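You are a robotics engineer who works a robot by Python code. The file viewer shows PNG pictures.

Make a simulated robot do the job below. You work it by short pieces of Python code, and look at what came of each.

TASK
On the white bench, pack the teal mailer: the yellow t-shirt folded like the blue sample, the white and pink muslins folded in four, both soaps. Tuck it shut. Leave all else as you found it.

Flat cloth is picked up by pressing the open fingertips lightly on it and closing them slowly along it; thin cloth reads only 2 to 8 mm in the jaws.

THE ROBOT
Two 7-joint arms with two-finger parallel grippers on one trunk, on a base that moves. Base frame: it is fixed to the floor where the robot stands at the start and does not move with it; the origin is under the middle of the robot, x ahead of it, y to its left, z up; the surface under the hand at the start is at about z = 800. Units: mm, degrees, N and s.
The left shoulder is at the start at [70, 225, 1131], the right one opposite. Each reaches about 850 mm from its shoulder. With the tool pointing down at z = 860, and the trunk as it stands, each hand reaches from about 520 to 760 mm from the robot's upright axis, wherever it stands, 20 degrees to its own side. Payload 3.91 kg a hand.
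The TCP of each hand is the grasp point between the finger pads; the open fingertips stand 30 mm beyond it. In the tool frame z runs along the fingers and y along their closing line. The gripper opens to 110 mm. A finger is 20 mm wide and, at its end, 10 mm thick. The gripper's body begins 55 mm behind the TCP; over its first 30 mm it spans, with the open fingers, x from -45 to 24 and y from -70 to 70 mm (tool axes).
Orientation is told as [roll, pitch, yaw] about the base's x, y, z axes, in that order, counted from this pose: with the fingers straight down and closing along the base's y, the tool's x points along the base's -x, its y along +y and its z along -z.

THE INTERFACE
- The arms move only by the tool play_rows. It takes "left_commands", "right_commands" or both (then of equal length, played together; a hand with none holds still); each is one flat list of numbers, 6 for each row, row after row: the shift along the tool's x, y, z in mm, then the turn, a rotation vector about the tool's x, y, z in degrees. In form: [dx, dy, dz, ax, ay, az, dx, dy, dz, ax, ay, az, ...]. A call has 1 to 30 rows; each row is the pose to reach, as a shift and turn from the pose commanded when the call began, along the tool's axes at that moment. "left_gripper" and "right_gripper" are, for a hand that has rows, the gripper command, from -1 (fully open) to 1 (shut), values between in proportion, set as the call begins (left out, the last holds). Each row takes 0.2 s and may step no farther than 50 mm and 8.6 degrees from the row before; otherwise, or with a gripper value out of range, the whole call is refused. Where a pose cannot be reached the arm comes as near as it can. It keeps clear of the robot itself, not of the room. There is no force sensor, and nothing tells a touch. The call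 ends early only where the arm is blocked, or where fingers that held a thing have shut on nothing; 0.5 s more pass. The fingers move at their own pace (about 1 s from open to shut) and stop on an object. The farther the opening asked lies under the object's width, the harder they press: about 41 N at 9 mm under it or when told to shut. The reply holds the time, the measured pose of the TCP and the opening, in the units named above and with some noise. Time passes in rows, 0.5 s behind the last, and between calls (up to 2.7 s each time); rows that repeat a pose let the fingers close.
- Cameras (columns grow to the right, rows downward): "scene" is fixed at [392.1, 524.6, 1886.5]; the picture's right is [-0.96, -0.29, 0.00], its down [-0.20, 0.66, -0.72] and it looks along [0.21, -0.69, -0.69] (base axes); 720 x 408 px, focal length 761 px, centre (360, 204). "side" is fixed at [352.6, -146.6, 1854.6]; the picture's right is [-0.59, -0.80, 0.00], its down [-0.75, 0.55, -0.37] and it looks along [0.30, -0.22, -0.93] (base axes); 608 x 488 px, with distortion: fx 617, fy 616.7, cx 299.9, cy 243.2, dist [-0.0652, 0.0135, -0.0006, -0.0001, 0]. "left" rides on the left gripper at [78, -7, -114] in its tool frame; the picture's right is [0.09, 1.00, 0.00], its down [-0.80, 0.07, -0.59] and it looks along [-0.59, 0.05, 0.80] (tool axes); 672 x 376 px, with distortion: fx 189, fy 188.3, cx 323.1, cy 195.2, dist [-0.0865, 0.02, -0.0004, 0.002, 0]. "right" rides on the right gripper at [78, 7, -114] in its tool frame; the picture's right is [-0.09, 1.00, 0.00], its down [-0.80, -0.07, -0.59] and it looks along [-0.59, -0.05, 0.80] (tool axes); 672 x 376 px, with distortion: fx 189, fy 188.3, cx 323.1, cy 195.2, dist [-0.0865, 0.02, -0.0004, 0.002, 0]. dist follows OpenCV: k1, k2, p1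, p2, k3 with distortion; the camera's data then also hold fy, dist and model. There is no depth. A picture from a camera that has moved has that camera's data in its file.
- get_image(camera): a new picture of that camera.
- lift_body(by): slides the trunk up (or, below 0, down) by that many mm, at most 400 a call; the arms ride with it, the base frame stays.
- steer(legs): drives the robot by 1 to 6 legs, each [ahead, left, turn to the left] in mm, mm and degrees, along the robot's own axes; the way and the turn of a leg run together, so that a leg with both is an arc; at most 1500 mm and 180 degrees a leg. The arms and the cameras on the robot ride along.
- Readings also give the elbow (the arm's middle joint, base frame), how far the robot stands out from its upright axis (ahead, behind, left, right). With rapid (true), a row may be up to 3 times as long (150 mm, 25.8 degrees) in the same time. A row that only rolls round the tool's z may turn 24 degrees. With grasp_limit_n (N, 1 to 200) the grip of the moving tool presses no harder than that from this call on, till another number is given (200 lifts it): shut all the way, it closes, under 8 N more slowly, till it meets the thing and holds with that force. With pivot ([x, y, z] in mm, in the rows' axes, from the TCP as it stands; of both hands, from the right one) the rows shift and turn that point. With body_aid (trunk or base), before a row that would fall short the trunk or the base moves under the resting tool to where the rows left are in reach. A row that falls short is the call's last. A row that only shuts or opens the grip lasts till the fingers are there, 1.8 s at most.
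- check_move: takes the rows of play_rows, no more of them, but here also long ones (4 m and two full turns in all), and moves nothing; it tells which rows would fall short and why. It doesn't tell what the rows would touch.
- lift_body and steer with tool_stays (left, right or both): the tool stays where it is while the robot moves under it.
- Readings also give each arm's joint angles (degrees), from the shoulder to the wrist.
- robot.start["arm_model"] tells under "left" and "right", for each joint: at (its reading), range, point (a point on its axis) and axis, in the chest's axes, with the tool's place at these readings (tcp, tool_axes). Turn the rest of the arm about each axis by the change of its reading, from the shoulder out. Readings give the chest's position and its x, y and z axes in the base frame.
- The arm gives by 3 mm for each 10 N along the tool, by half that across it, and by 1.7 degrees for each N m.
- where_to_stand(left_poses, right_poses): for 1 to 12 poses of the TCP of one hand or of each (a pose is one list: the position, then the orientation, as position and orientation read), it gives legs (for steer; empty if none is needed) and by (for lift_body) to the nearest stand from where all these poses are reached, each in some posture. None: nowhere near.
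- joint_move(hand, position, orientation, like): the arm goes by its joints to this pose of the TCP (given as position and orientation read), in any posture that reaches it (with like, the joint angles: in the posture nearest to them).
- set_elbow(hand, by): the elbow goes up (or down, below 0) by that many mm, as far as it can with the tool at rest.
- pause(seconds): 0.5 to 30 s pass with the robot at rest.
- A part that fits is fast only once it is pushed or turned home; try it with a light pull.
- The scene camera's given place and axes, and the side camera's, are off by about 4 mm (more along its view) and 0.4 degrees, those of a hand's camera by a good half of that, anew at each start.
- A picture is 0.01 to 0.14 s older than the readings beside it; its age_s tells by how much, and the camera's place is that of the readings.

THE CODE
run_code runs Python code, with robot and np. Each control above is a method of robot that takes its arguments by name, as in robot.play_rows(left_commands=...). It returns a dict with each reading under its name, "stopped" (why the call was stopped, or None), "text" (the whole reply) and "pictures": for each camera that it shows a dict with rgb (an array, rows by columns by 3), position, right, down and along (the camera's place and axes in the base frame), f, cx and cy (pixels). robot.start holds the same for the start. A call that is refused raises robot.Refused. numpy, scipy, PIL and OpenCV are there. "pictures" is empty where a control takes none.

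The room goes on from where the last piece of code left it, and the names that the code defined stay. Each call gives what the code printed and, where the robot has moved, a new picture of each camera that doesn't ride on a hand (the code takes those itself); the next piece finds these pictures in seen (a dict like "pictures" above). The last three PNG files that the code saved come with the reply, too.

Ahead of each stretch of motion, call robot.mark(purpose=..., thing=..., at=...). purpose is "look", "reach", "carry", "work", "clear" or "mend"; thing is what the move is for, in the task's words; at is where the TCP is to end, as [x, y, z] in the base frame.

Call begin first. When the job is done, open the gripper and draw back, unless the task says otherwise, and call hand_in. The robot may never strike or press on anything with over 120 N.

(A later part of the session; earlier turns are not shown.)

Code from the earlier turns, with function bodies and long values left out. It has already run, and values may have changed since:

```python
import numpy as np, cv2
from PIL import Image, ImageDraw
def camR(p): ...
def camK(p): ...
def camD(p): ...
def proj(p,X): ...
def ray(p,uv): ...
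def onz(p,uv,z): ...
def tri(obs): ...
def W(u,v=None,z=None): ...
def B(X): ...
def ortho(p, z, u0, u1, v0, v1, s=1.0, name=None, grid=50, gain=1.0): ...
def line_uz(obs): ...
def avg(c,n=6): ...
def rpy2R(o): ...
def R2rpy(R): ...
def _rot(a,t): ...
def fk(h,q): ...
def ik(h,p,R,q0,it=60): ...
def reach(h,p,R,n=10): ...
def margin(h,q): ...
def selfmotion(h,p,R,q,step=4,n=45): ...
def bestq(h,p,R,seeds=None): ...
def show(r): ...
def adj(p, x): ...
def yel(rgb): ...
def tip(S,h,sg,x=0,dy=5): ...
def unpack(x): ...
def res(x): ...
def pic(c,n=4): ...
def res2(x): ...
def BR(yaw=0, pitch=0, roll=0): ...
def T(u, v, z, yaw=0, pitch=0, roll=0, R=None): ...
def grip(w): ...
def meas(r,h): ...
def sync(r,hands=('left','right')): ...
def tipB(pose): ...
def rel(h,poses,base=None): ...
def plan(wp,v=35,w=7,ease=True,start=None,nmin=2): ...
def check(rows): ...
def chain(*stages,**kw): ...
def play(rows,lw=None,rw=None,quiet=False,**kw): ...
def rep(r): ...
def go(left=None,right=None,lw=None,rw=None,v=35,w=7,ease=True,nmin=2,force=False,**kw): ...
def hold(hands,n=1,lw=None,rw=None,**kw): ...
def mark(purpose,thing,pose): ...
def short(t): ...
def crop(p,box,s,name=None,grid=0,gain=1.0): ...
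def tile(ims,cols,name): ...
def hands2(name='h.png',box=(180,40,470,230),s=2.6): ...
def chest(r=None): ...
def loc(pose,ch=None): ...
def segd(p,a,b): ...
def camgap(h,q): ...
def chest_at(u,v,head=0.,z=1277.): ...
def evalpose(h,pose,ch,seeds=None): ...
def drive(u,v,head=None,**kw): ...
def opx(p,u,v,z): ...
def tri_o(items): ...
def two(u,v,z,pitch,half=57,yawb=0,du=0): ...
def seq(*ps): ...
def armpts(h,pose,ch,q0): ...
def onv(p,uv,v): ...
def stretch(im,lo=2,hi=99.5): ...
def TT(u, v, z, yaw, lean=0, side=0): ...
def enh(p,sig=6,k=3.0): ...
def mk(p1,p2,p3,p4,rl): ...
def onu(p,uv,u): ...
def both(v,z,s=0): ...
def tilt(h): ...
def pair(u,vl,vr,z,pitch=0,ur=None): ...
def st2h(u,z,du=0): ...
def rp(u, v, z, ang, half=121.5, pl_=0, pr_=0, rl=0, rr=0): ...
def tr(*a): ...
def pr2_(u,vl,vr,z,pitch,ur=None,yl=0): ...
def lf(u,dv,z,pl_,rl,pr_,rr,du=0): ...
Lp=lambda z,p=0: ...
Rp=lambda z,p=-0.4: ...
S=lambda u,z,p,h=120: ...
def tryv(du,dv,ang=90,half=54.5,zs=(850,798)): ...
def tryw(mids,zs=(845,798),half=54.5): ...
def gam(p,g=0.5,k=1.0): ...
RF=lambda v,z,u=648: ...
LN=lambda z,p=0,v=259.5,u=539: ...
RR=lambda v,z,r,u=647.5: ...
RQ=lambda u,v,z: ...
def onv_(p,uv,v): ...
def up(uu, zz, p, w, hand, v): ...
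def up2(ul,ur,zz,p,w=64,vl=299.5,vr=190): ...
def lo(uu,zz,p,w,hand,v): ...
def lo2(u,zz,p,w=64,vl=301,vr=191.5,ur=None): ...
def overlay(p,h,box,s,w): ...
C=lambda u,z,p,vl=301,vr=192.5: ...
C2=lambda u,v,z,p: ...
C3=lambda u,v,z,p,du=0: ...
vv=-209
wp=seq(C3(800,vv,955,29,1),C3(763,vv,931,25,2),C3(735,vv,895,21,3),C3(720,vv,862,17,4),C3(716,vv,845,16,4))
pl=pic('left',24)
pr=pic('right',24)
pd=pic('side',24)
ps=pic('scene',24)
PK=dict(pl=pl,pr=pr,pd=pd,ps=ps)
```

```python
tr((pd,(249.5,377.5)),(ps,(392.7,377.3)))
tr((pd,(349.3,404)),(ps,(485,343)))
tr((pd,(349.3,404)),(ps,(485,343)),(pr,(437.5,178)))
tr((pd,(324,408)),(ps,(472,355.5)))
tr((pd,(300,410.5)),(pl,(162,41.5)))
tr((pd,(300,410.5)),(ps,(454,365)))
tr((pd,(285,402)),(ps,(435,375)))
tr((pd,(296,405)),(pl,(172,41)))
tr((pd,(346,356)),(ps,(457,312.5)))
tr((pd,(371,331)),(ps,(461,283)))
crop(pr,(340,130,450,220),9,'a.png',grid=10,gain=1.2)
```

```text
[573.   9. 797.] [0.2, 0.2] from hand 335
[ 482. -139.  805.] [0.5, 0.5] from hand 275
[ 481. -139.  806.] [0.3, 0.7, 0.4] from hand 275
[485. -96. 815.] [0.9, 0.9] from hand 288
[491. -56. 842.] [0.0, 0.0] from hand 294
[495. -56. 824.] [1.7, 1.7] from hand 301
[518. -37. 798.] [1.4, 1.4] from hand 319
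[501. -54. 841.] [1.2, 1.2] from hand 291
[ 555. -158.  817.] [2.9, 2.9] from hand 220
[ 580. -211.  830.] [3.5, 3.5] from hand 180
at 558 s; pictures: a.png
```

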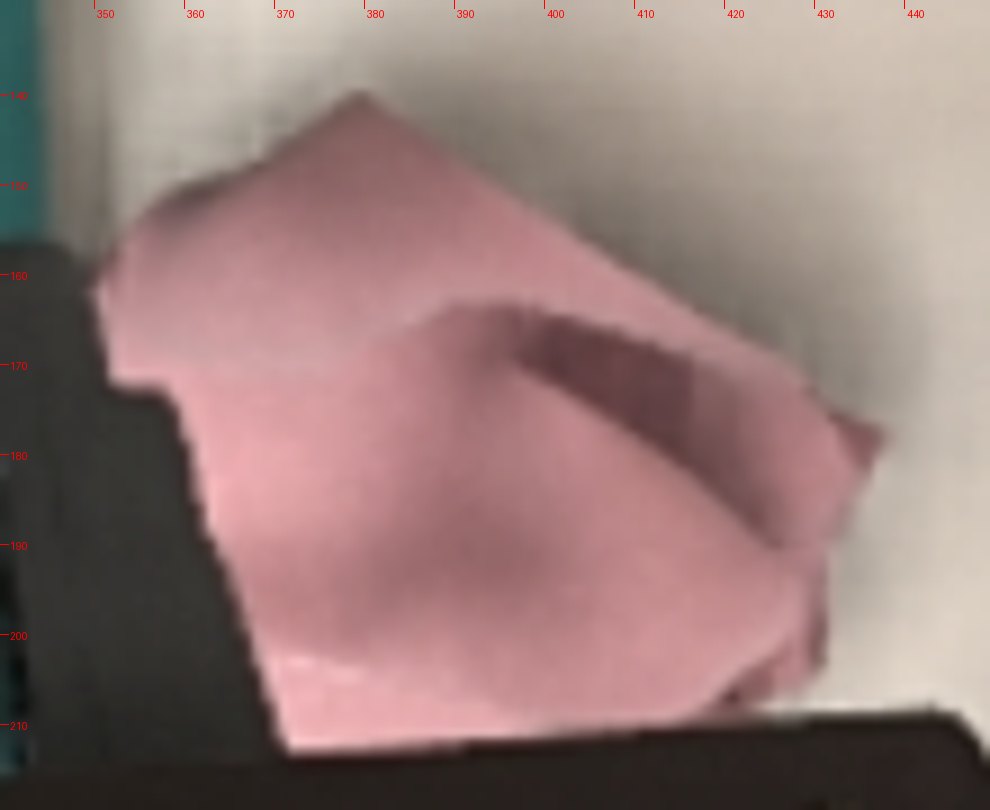

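```python
A_=np.array([574.,10.]); e1=np.array([-0.77,-0.64]); e1/=np.linalg.norm(e1); e2=np.array([-e1[1],e1[0]]); print(e2)
ortho(pd,801,520,660,-90,40,7,'a.png',10)
for uv in [(249.5,377.5),(267,390),(285,402),(262,360),(275,341),(290,323)]: print(B(onz(pd,uv,801)).round(1))
for uv in [(392.7,377.3),(412,377.3),(432,376),(390,355),(388,335)]: print(B(onz(ps,uv,801)).round(1))
```

```text
[ 0.6392015 -0.7690393]
[572.6   8.4 801. ]
[543.8 -14.3 801. ]
[516.  -37.7 801. ]
[595.3 -19.9 801. ]
[620.6 -50.4 801. ]
[643.8 -84.3 801. ]
[572.3  10.8 801. ]
[546.5  -8.4 801. ]
[521.1 -30.4 801. ]
[601.4 -23.2 801. ]
[628.1 -55.6 801. ]
at 558 s; pictures: a.png
```

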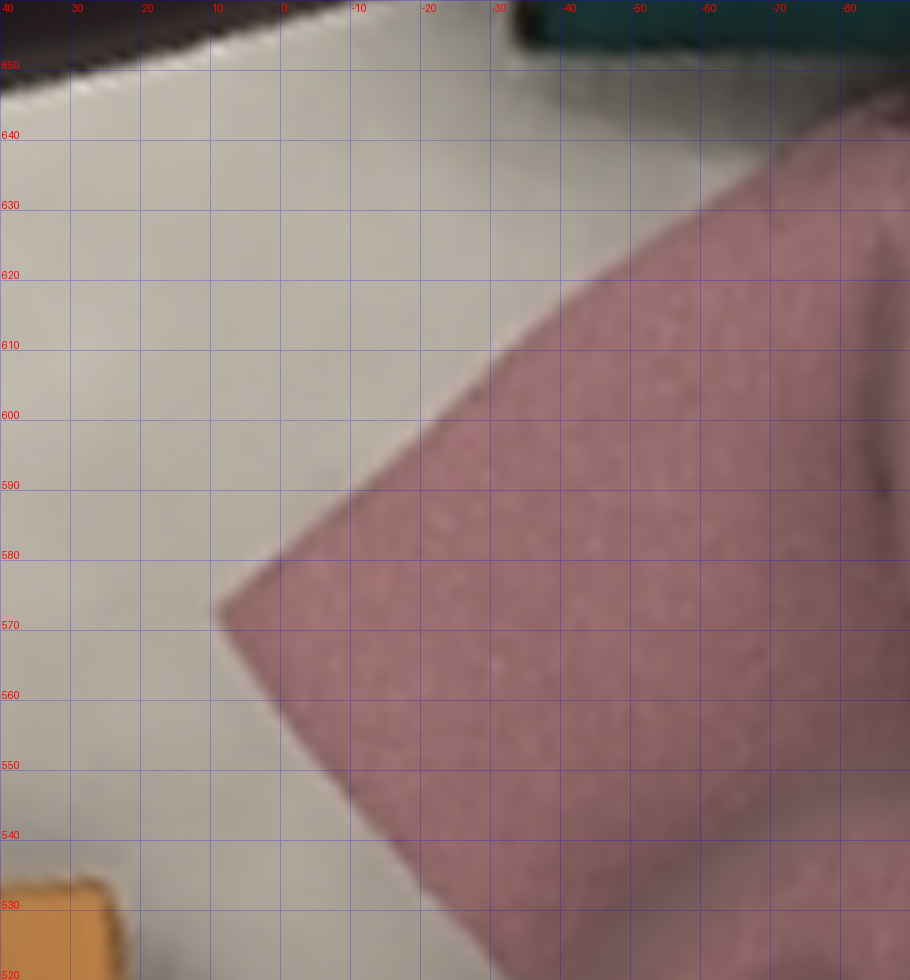

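```python
mark('reach','pink muslin',T(582,-20,900,yaw=-120))
drive(50,-70,-19.5)
wp={'left':[T(570,-5,950,yaw=-105,pitch=6),T(578,-16,905,yaw=-125)],'right':[T(490,-125,940,yaw=80,pitch=22),T(448,-140,868,yaw=62,pitch=32)]}
rows=plan(wp,v=30,w=7); print(len(rows['left']),short(check(rows)))
```

```text
base uv [ 48.9 -70.9] heading -18.9
t 560.4 base [22.4, -83.1, -18.9] chest z 1341.3
  left tip [548.2  17.1 990.4] err [0. 0. 0.] ang 0.0 w 26.4 q [99, 25, -113, 101, -67, -7, 76] el [ 392.  268. 1378.]
  right tip [548.9 -92.2 990.5] err [0. 0. 0.] ang 0.0 w 26.4 q [100, 15, -114, 96, -66, -4, 80] el [ 412. -352. 1386.]
8 every row is in reach
at 560 s; pictures: scene, side
```

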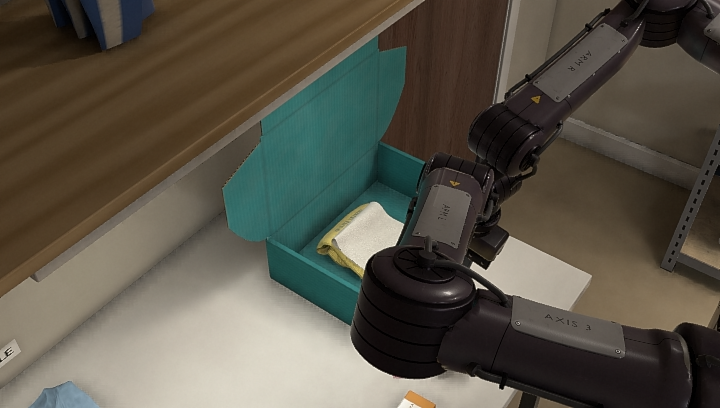

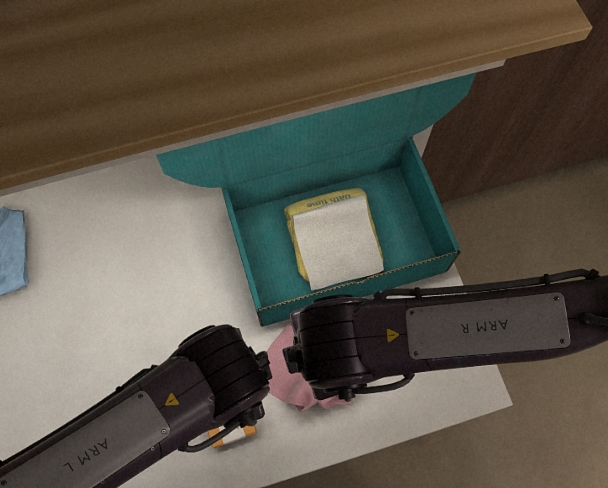

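```python
pr0=pic('right',8);pl0=pic('left',8)
play(rows,lw=34,rw=70,grasp_limit_n=22)
pl=pic('left',16);pr=pic('right',16)
tile([crop(pr,(180,70,400,230),5,grid=20,gain=1.2)],1,'a.png')
tile([crop(pl,(200,70,480,230),4,grid=20)],1,'b.png')
```

```text
t 563.2 base [22.4, -83.2, -18.9] chest z 1342.5
  left tip [578.  -17.2 904.8] err [ 0.  -1.2 -0.2] ang 0.2 w 34.3 q [91, 8, -122, 71, -60, 10, 30] el [ 415.  182. 1337.]
  right tip [ 449.2 -141.1  867.6] err [ 1.2 -1.1 -0.4] ang 0.4 w 70.4 q [80, 20, -127, 113, -54, -56, 117] el [ 403. -377. 1283.]
at 563 s; pictures: scene, side, a.png, b.png
```

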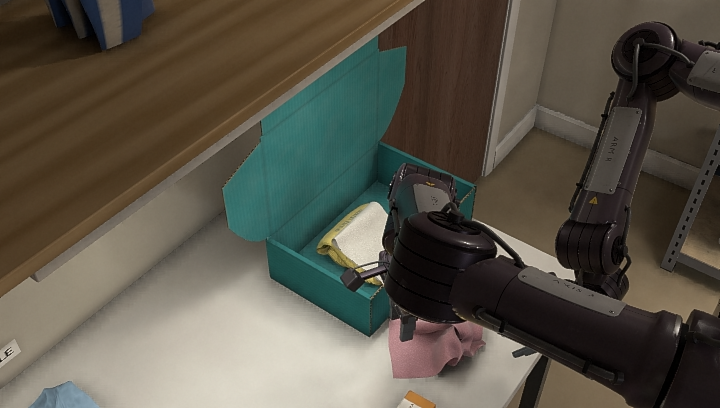

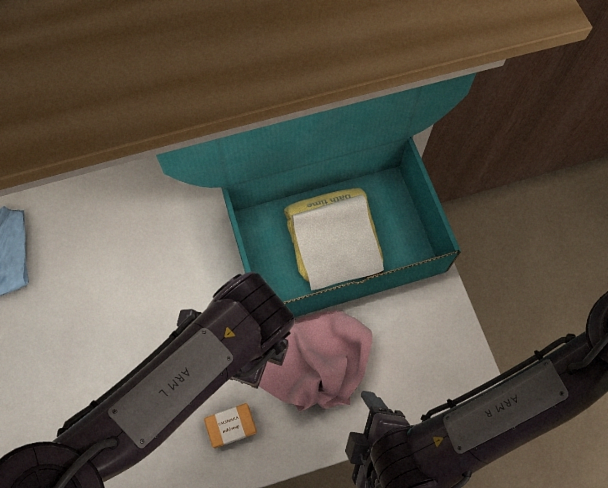

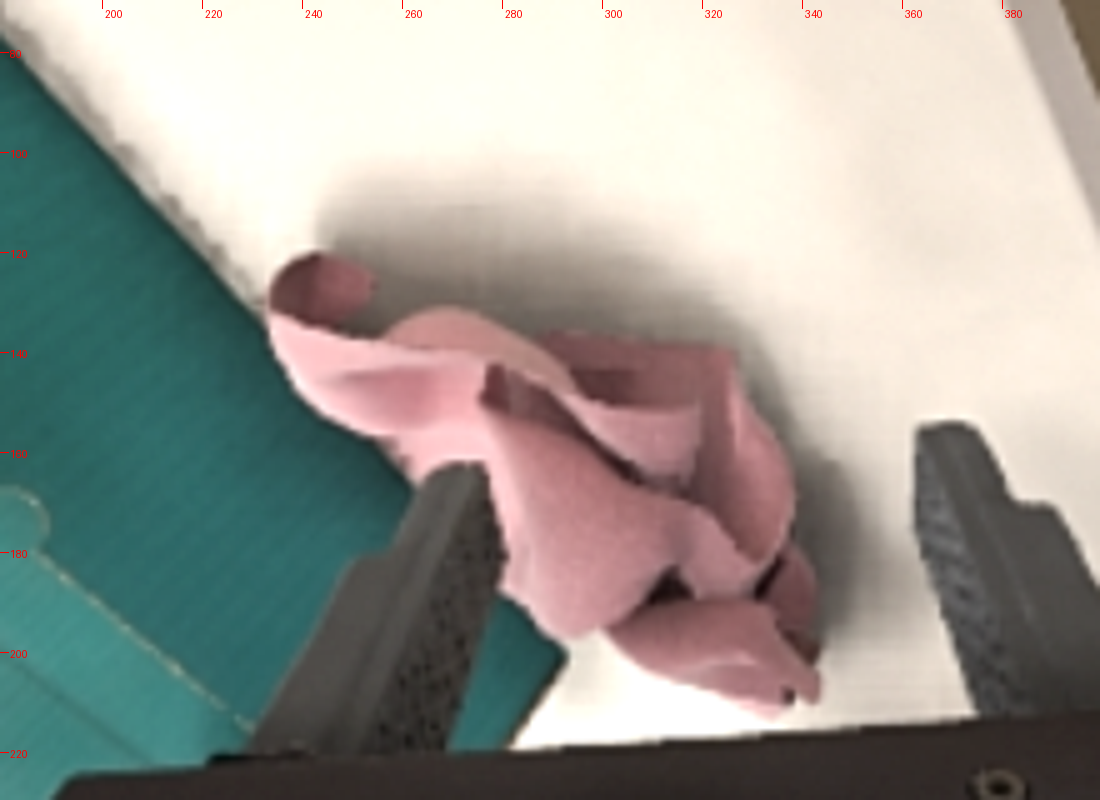

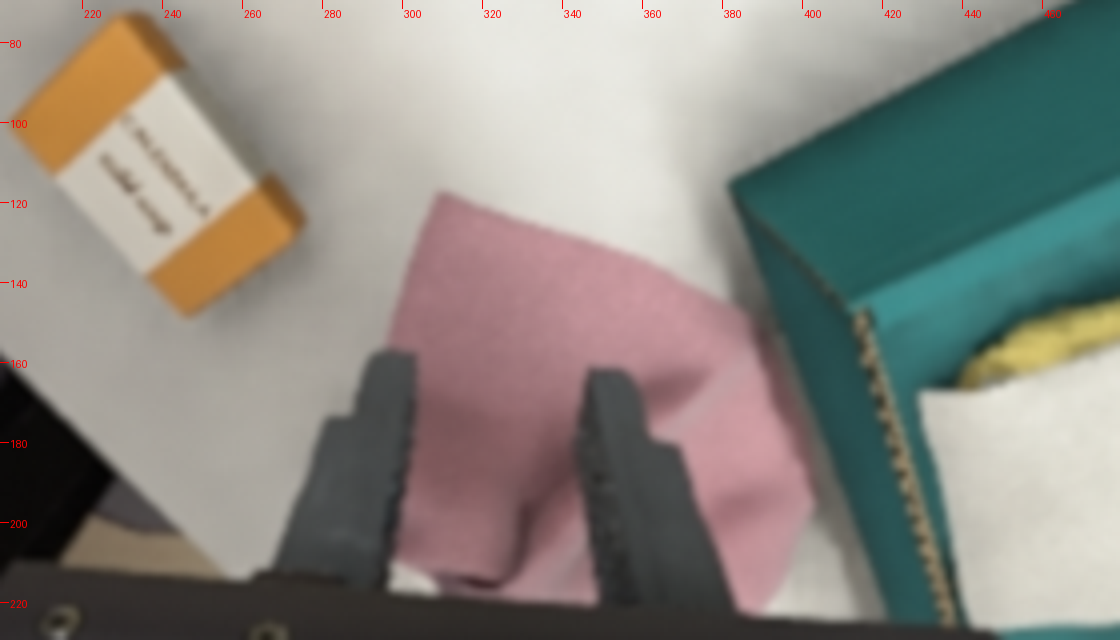

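```python
pd=PK['pd'];ps=PK['ps']
pr=pic('right',30)
tile([crop(pr,(280,125,355,200),8,grid=10,gain=1.2),crop(pd,(310,375,365,420),11,grid=10,gain=1.6),crop(ps,(455,320,500,365),13,grid=10,gain=1.6),crop(pr0,(280,90,380,190),6,grid=10,gain=1.3)],2,'a.png')
tr((pr,(327,140)),(pd,(349.3,404)))
tr((pr,(320,150)),(pd,(346,399)))
tr((pr,(338.5,168)),(pd,(324,408)))
tr((pr,(318,165)),(pd,(338,396)))
```

```text
[ 481. -139.  805.] [0.7, 0.7] from hand 71
[ 489. -135.  816.] [0.9, 0.9] from hand 67
[488. -97. 807.] [0.8, 0.8] from hand 84
[ 496. -122.  826.] [1.3, 1.3] from hand 66
at 563 s; pictures: a.png
```

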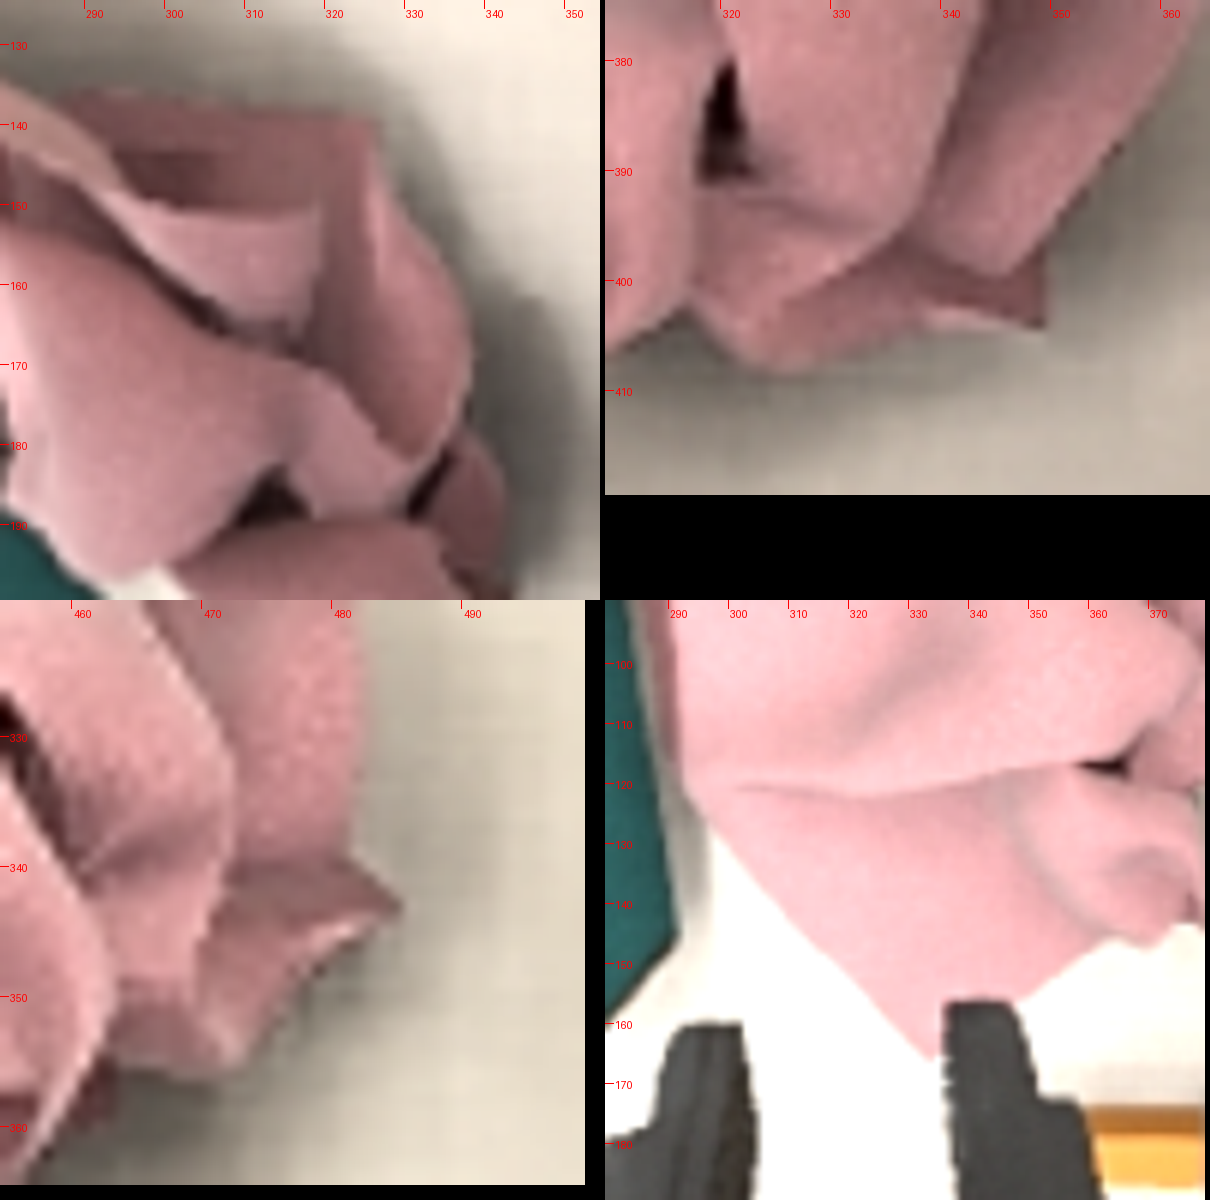

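```python
pts=[B(onz(pl,uv,801))[:2] for uv in [(309.5,117),(297,155),(360,134)]]; print(np.round(pts,1))
A_=np.array([573.,9.5]); e1=np.array([-0.787,-0.617]); e2=np.array([0.63,-0.777])
c=A_+13*e1+29*e2; print(c)
LA=lambda z: T(c[0],c[1],z,yaw=-141)
mark('reach','pink muslin',LA(798))
go(left=[LA(850),LA(815),LA(797.8)],v=[28,20,8],w=6)
print(tilt('left'))
hold(['left'],7,lw=0,grasp_limit_n=7)
pl=pic('left',8); crop(pl,(240,100,420,230),5,'b.png',grid=20)
```

```text
[[572.8   9.1]
 [529.2 -26.1]
 [619.1 -43.4]]
[581.039 -21.054]
t 565.2 base [22.4, -83.2, -18.9] chest z 1341.7
  left tip [581.6 -22.1 800.7] err [ 0.6 -1.1  2.9] ang 0.2 w 34.3 q [77, 0, -126, 51, -53, 10, 8] el [ 405.  141. 1261.]
  right tip [ 448.2 -140.4  868.2] err [ 0.2 -0.4  0.2] ang 0.5 w 70.4 q [81, 19, -127, 113, -54, -55, 117] el [ 404. -376. 1284.]
closing line [ 0.63 -0.78] rises 0.20 deg; lean of fingers u 0.05 v -0.22
t 569.2 base [22.4, -83.3, -18.9] chest z 1341.6
  left tip [582.5 -23.1 800.7] err [ 1.4 -2.   2.9] ang 0.2 w 2.0 q [77, -1, -126, 51, -53, 10, 8] el [ 404.  140. 1261.]
  right tip [ 449.  -140.7  868.1] err [ 1.  -0.7  0.1] ang 0.5 w 70.4 q [81, 19, -127, 113, -54, -55, 117] el [ 404. -376. 1284.]
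at 569 s; pictures: scene, side, b.png
```

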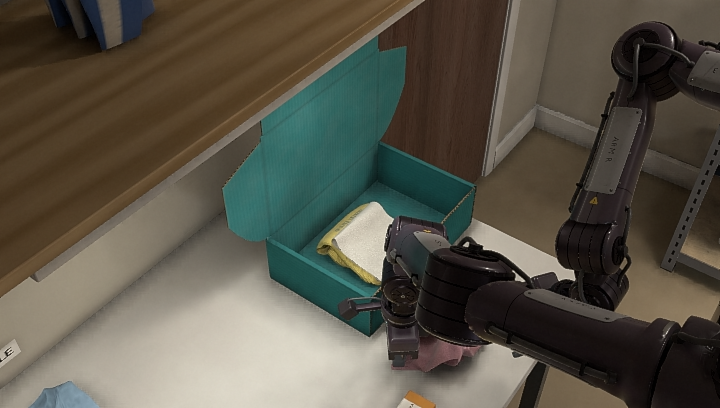

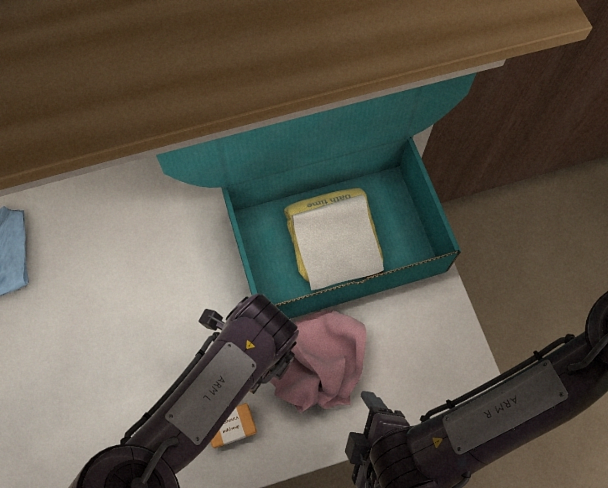

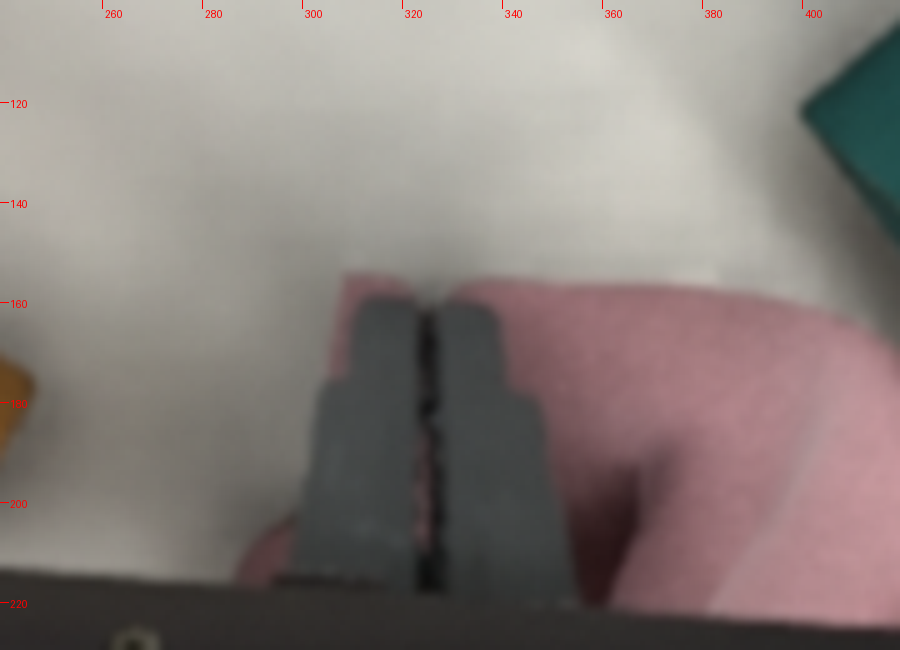

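```python
hold(['left'],2,lw=0,grasp_limit_n=22,quiet=True)
wp={'left':[T(579,-28,850,yaw=-138),T(568,-50,950,yaw=-120,pitch=10),T(560,-60,1080,yaw=-100,pitch=26),T(555,-40,1228,yaw=-90,pitch=40)],
    'right':[T(448,-150,870,yaw=64,pitch=32),T(450,-200,890,yaw=72,pitch=30),T(465,-240,920,yaw=82,pitch=28),T(480,-260,950,yaw=90,pitch=25)]}
rows=plan(wp,v=[18,24,28,30],w=6); print(len(rows['left']),short(check(rows)))
mark('work','pink muslin',wp['left'][-1])
play(rows)
pl=pic('left',8);pr=pic('right',8);pd=pic('side',8);ps=pic('scene',8)
tile([crop(pl,(100,0,500,240),2.6,grid=20),crop(pr,(100,40,672,376),1.9,grid=40)],1,'a.png')
```

```text
19 every row is in reach
t 575.0 base [22.4, -83.2, -18.9] chest z 1340.8
  left tip [ 554.9  -41.6 1227.5] err [-0.1 -1.6 -0.5] ang 0.1 w 1.9 q [136, 17, -110, 118, -71, -3, 99] el [ 323.  228. 1546.]
  right tip [ 481.5 -261.5  949.7] err [ 1.5 -1.5 -0.3] ang 0.3 w 70.4 q [97, 53, -125, 126, -52, -37, 65] el [ 316. -521. 1353.]
at 576 s; pictures: scene, side, a.png
```

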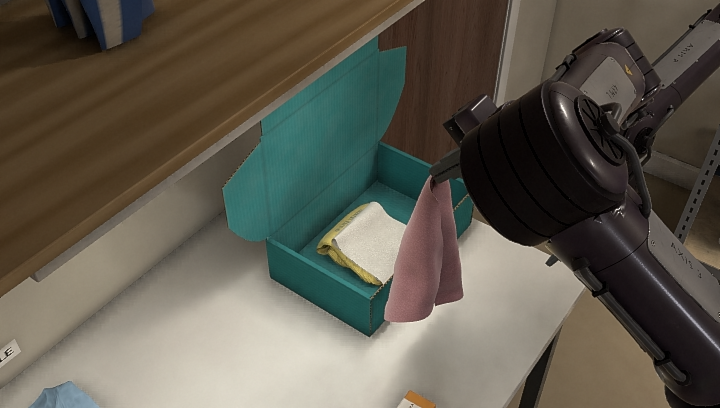

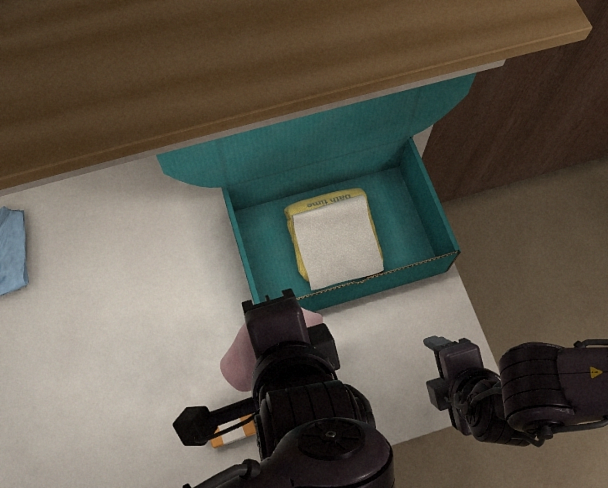

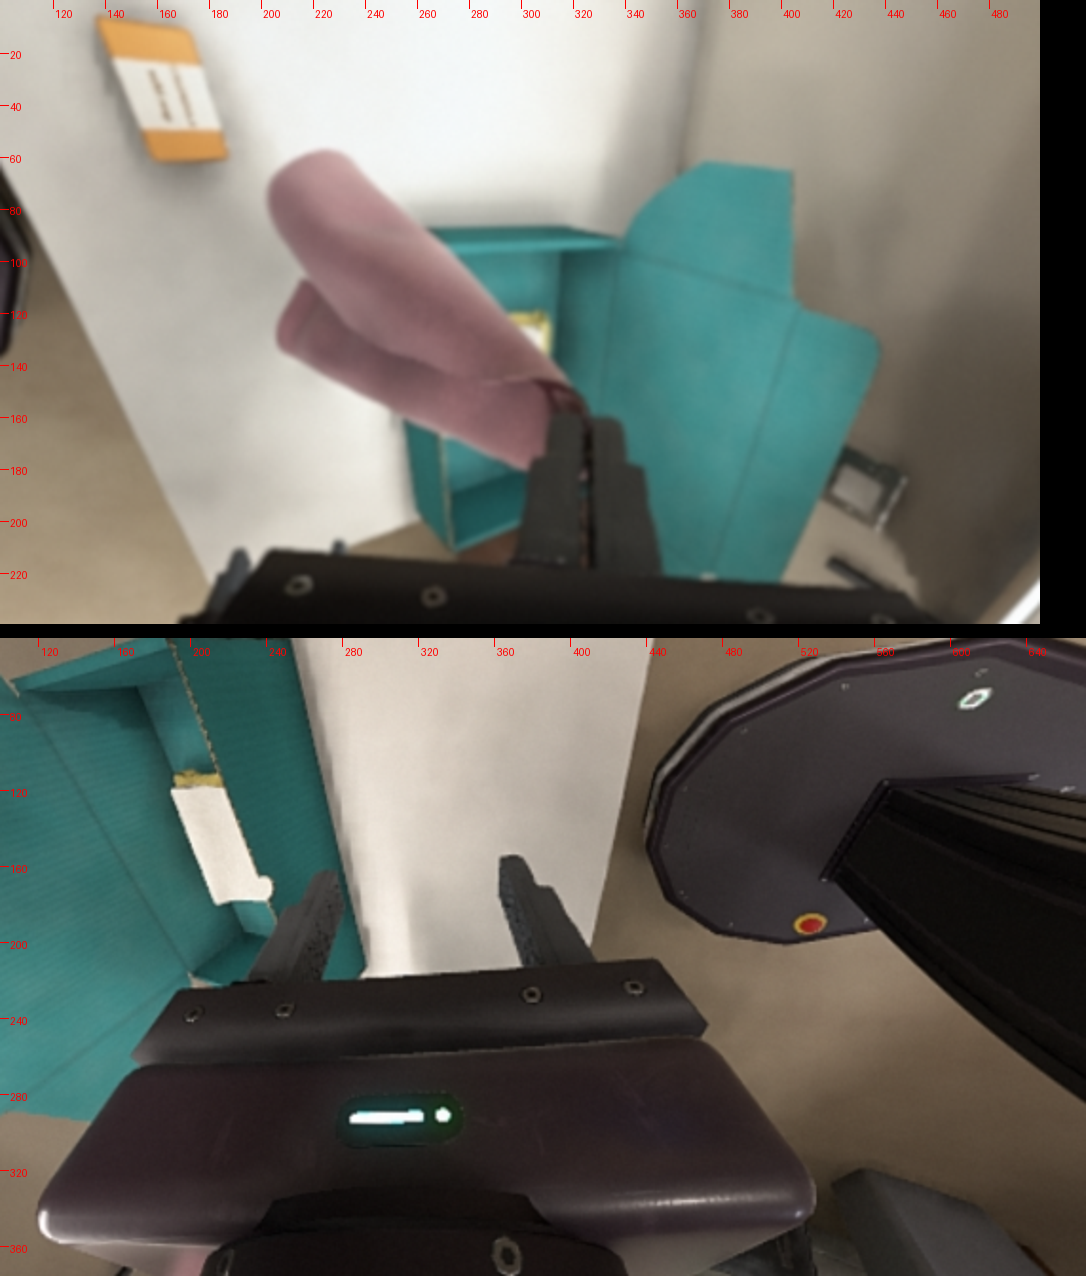

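```python
crop(pl,(0,0,672,376),1.7,'a.png',grid=40)
crop(pr,(0,0,672,376),1.7,'b.png',grid=40)
import os; print(sorted(os.listdir('pics'))[:10],len(os.listdir('pics')))
```

```text
['000_left.json', '000_left.png', '000_right.json', '000_right.png', '000_scene.json', '000_scene.png', '000_side.json', '000_side.png', '001_scene.json', '001_scene.png'] 8852
at 576 s; pictures: a.png, b.png
```

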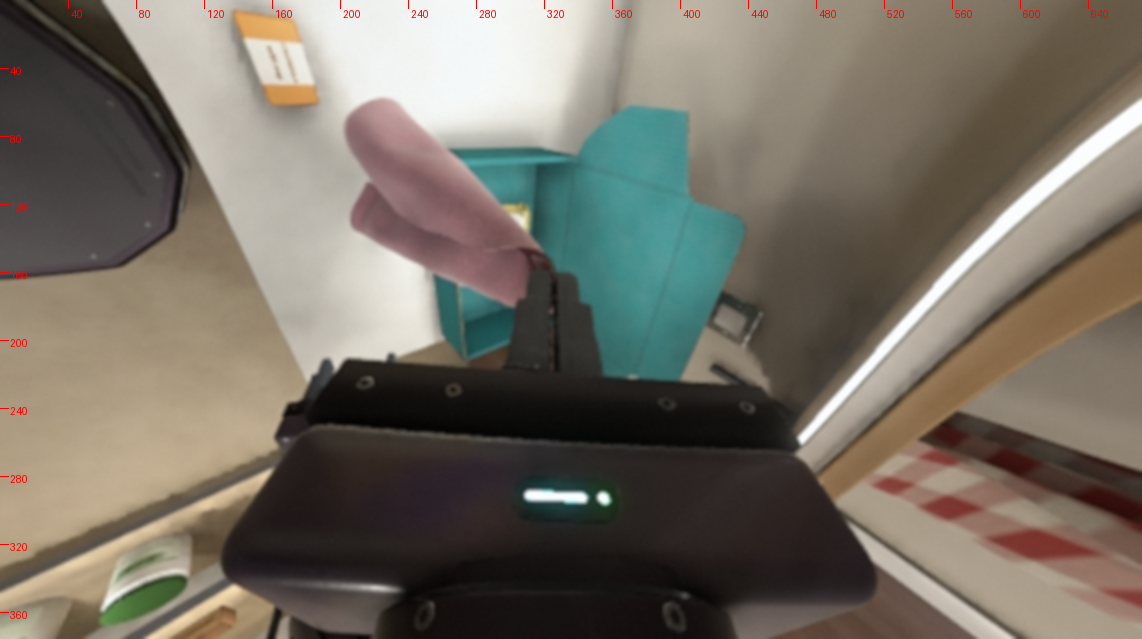

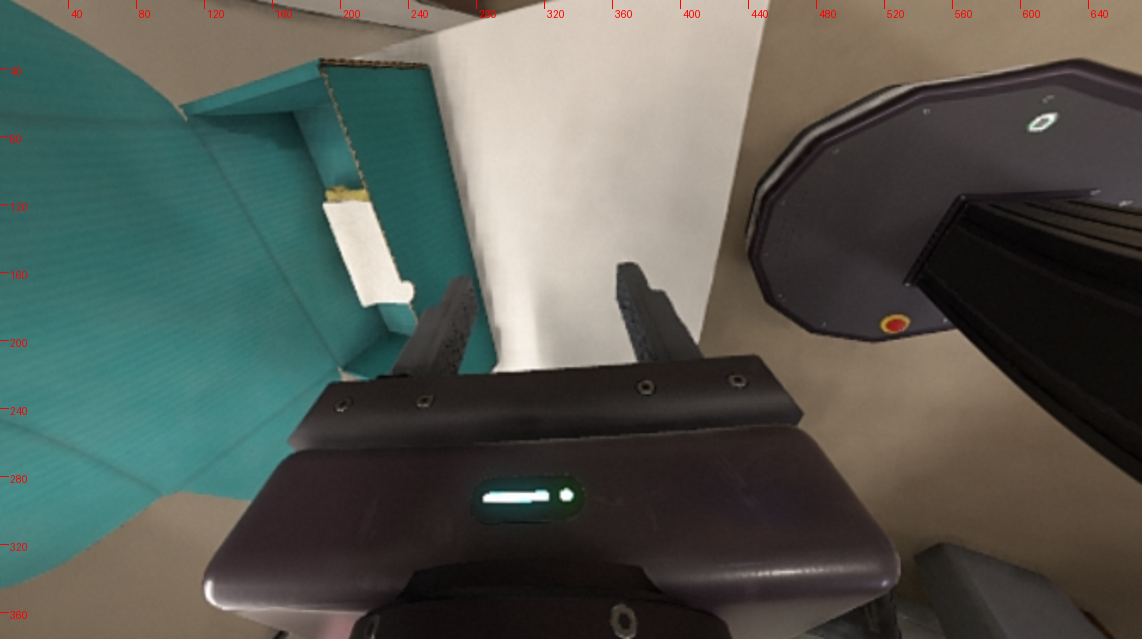

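View /workdir/runs/start0/s0_left.png

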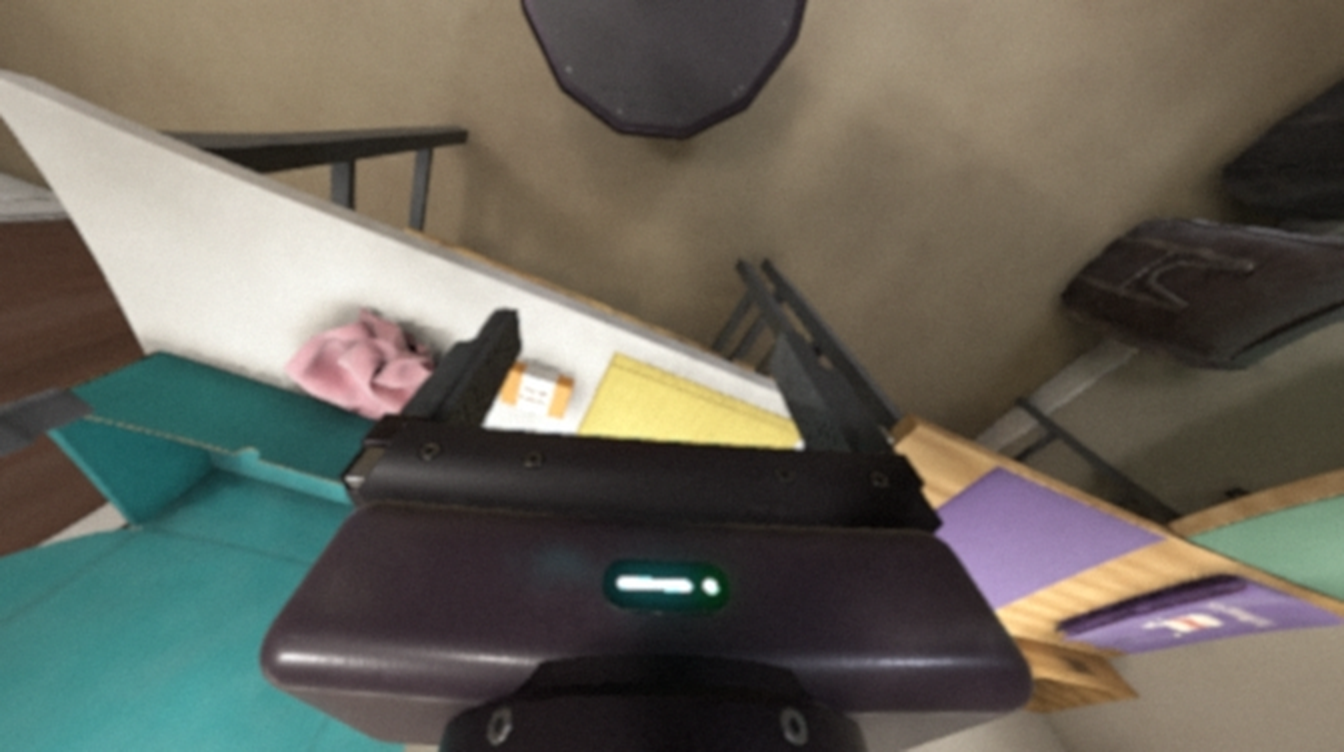

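View /workdir/runs/start0/s0_right.png

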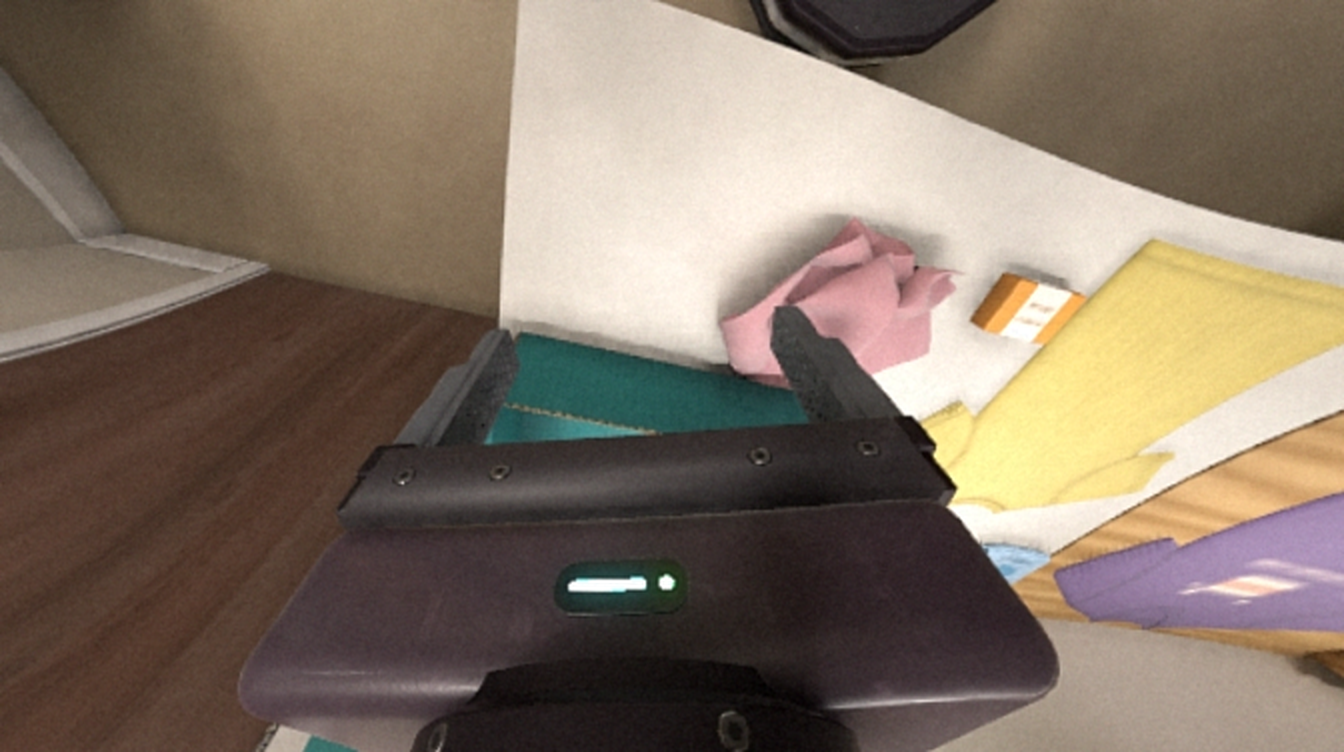

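View /workdir/runs/start0/s0_scene.png

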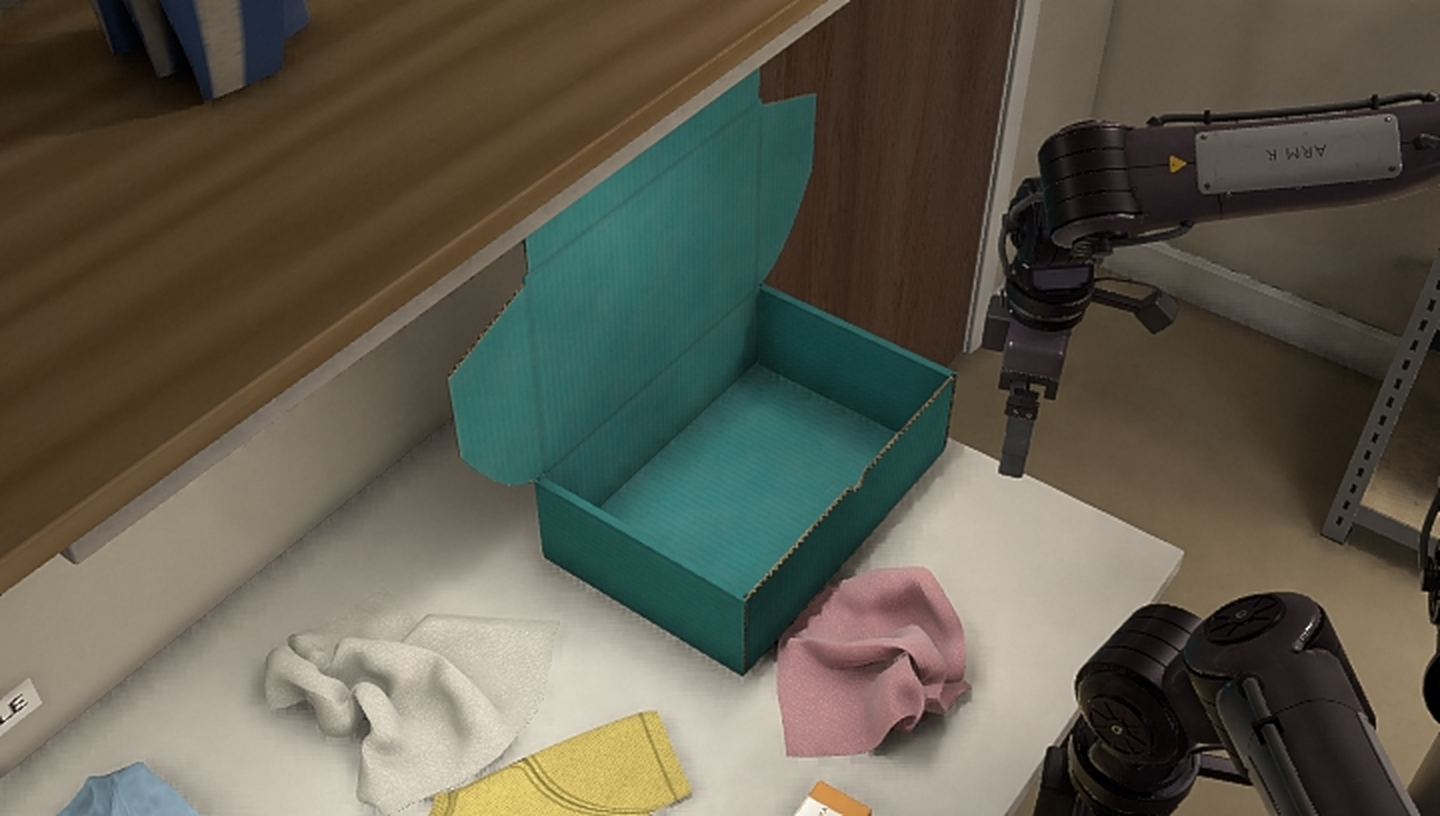

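View /workdir/runs/start0/s0_side.png

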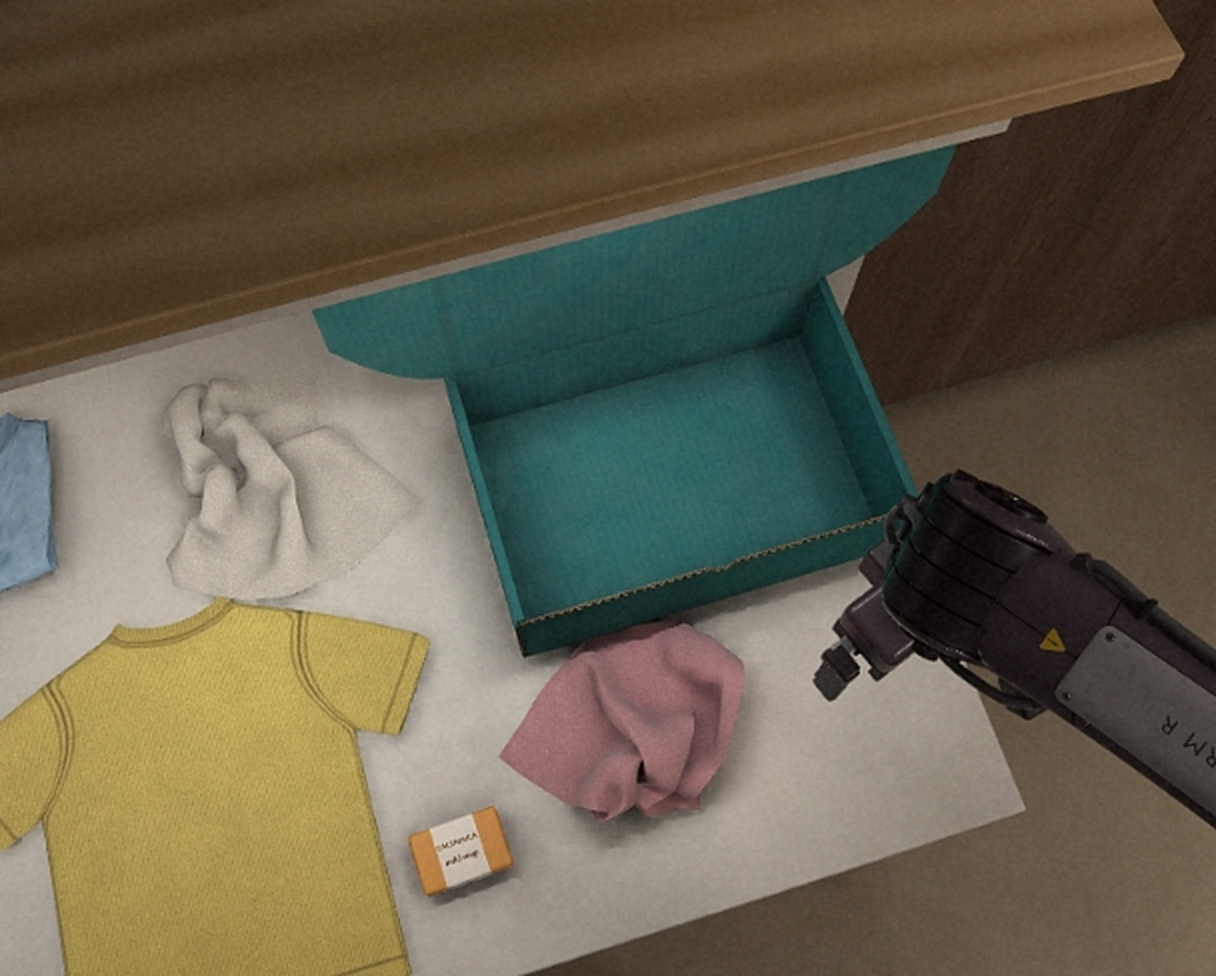

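```python
import json,glob
fs=sorted(glob.glob('pics/*_left.json')+glob.glob('pics/*_right.json'),key=lambda f:int(os.path.basename(f).split('_')[0]))
print(len(fs)); j=json.load(open(fs[0])); print({k:(v if k!='rgb' else 0) for k,v in j.items()})
```

```text
2990
{'position': [231.0, -9.1, 1155.9], 'right': [-0.0863, 0.9962, 0.0018], 'down': [0.8039, 0.0685, 0.5908], 'along': [0.5885, 0.0525, -0.8068], 'f': 189.0, 'cx': 323.1, 'cy': 195.2, 'fy': 188.3, 'dist': [-0.0865, 0.02, -0.0004, 0.002, 0], 'model': 'radial', 'age_s': 0.043}
at 576 s; pictures: none, as the robot has not moved
```

```python
cams=[];last={}
for f in fs:
    j=json.load(open(f)); h='left' if 'left' in f else 'right'
    key=np.r_[j['position'],np.array(j['along'])*300]
    if h in last and np.linalg.norm(key-last[h])<15: continue
    last[h]=key; j['file']=f[:-5]+'.png'; cams.append(j)
print(len(cams))
def occl(o,X):
    # mailer, lid and wings as boxes (bench coordinates)
    boxes=[((654,-383,800),(884,-34,903)),((880,-383,800),(892,-34,1215)),((880,-470,903),(892,52,1116))]
    d=X-o; hit=np.zeros(len(X),bool)
    for lo_,hi_ in boxes:
        t1=(np.array(lo_)-o)/d; t2=(np.array(hi_)-o)/d
        tn=np.minimum(t1,t2).max(1); tf=np.maximum(t1,t2).min(1); hit|=(tn<tf)&(tn<1)&(tf>0)
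    return hit
G=np.array([(u,v,815.) for u in np.arange(920,1090,30) for v in np.arange(-380,500,30)])+0.01
best=[]
for j in cams:
    o=B(j['position']); Xw=W(G); R=camR(j); Xc=(Xw-np.array(j['position']))@R.T
    ok=(Xc[:,2]>50)&(np.abs(Xc[:,0]/Xc[:,2])<2.2)&(np.abs(Xc[:,1]/Xc[:,2])<1.4)
    uv=np.array([proj(j,x) for x in Xw]); ok&=(uv[:,0]>0)&(uv[:,0]<672)&(uv[:,1]>0)&(uv[:,1]<376)
    ok&=~((uv[:,1]>210)&(uv[:,0]>130)&(uv[:,0]<520))
    ok&=~occl(o,G); best.append((int((ok&(G[:,1]<0)).sum()),int(ok.sum()),j['file'],o.round().tolist())); j['ok']=ok
best.sort(reverse=True)
for b in best[:8]: print(b)
cov=np.sum([j['ok'] for j in cams],0).reshape(6,-1); print(cov[::-1,::-1])
```

```text
196
(36, 37, 'pics/962_right.png', [667.0, 369.0, 948.0])
(34, 113, 'pics/2474_left.png', [587.0, 497.0, 989.0])
(34, 36, 'pics/816_right.png', [675.0, 313.0, 963.0])
(33, 36, 'pics/844_right.png', [672.0, 314.0, 947.0])
(30, 31, 'pics/233_right.png', [538.0, 553.0, 970.0])
(26, 39, 'pics/2333_left.png', [654.0, 336.0, 999.0])
(26, 26, 'pics/862_right.png', [674.0, 307.0, 947.0])
(25, 64, 'pics/2866_left.png', [510.0, 463.0, 945.0])
[[46 49 51 53 56 63 65 66 66 67 67 60 56 54 50 44 31 25 23 19 18 20 12  8
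   8  6  5  2  1  0]
 [42 48 50 54 61 64 66 67 68 68 64 60 58 55 52 44 30 27 26 18 19 12  9  9
   6  5  1  0  0  0]
 [40 48 49 53 62 64 67 71 69 67 66 61 60 59 54 45 37 33 29 20 15  9  8  7
   1  0  0  0  0  0]
 [39 46 50 57 62 66 68 73 70 71 66 65 59 57 52 50 45 38 31 21 11  7  7  0
   0  0  0  0  0  0]
 [41 48 54 63 66 68 70 74 72 73 69 67 63 57 58 56 51 52 28 12  7  0  0  0
   0  0  0  0  0  0]
 [40 46 55 60 64 71 70 75 73 75 72 68 65 63 60 59 56 52 20  3  0  0  0  0
   0  0  0  0  0  0]]
at 576 s; pictures: none, as the robot has not moved
```

```python
ims=[Image.open(f).convert('RGB').resize((840,470)) for f in ['pics/962_right.png','pics/2474_left.png','pics/233_right.png','pics/2866_left.png']]
tile(ims,2,'a.png')
```

```text
at 576 s; pictures: a.png
```

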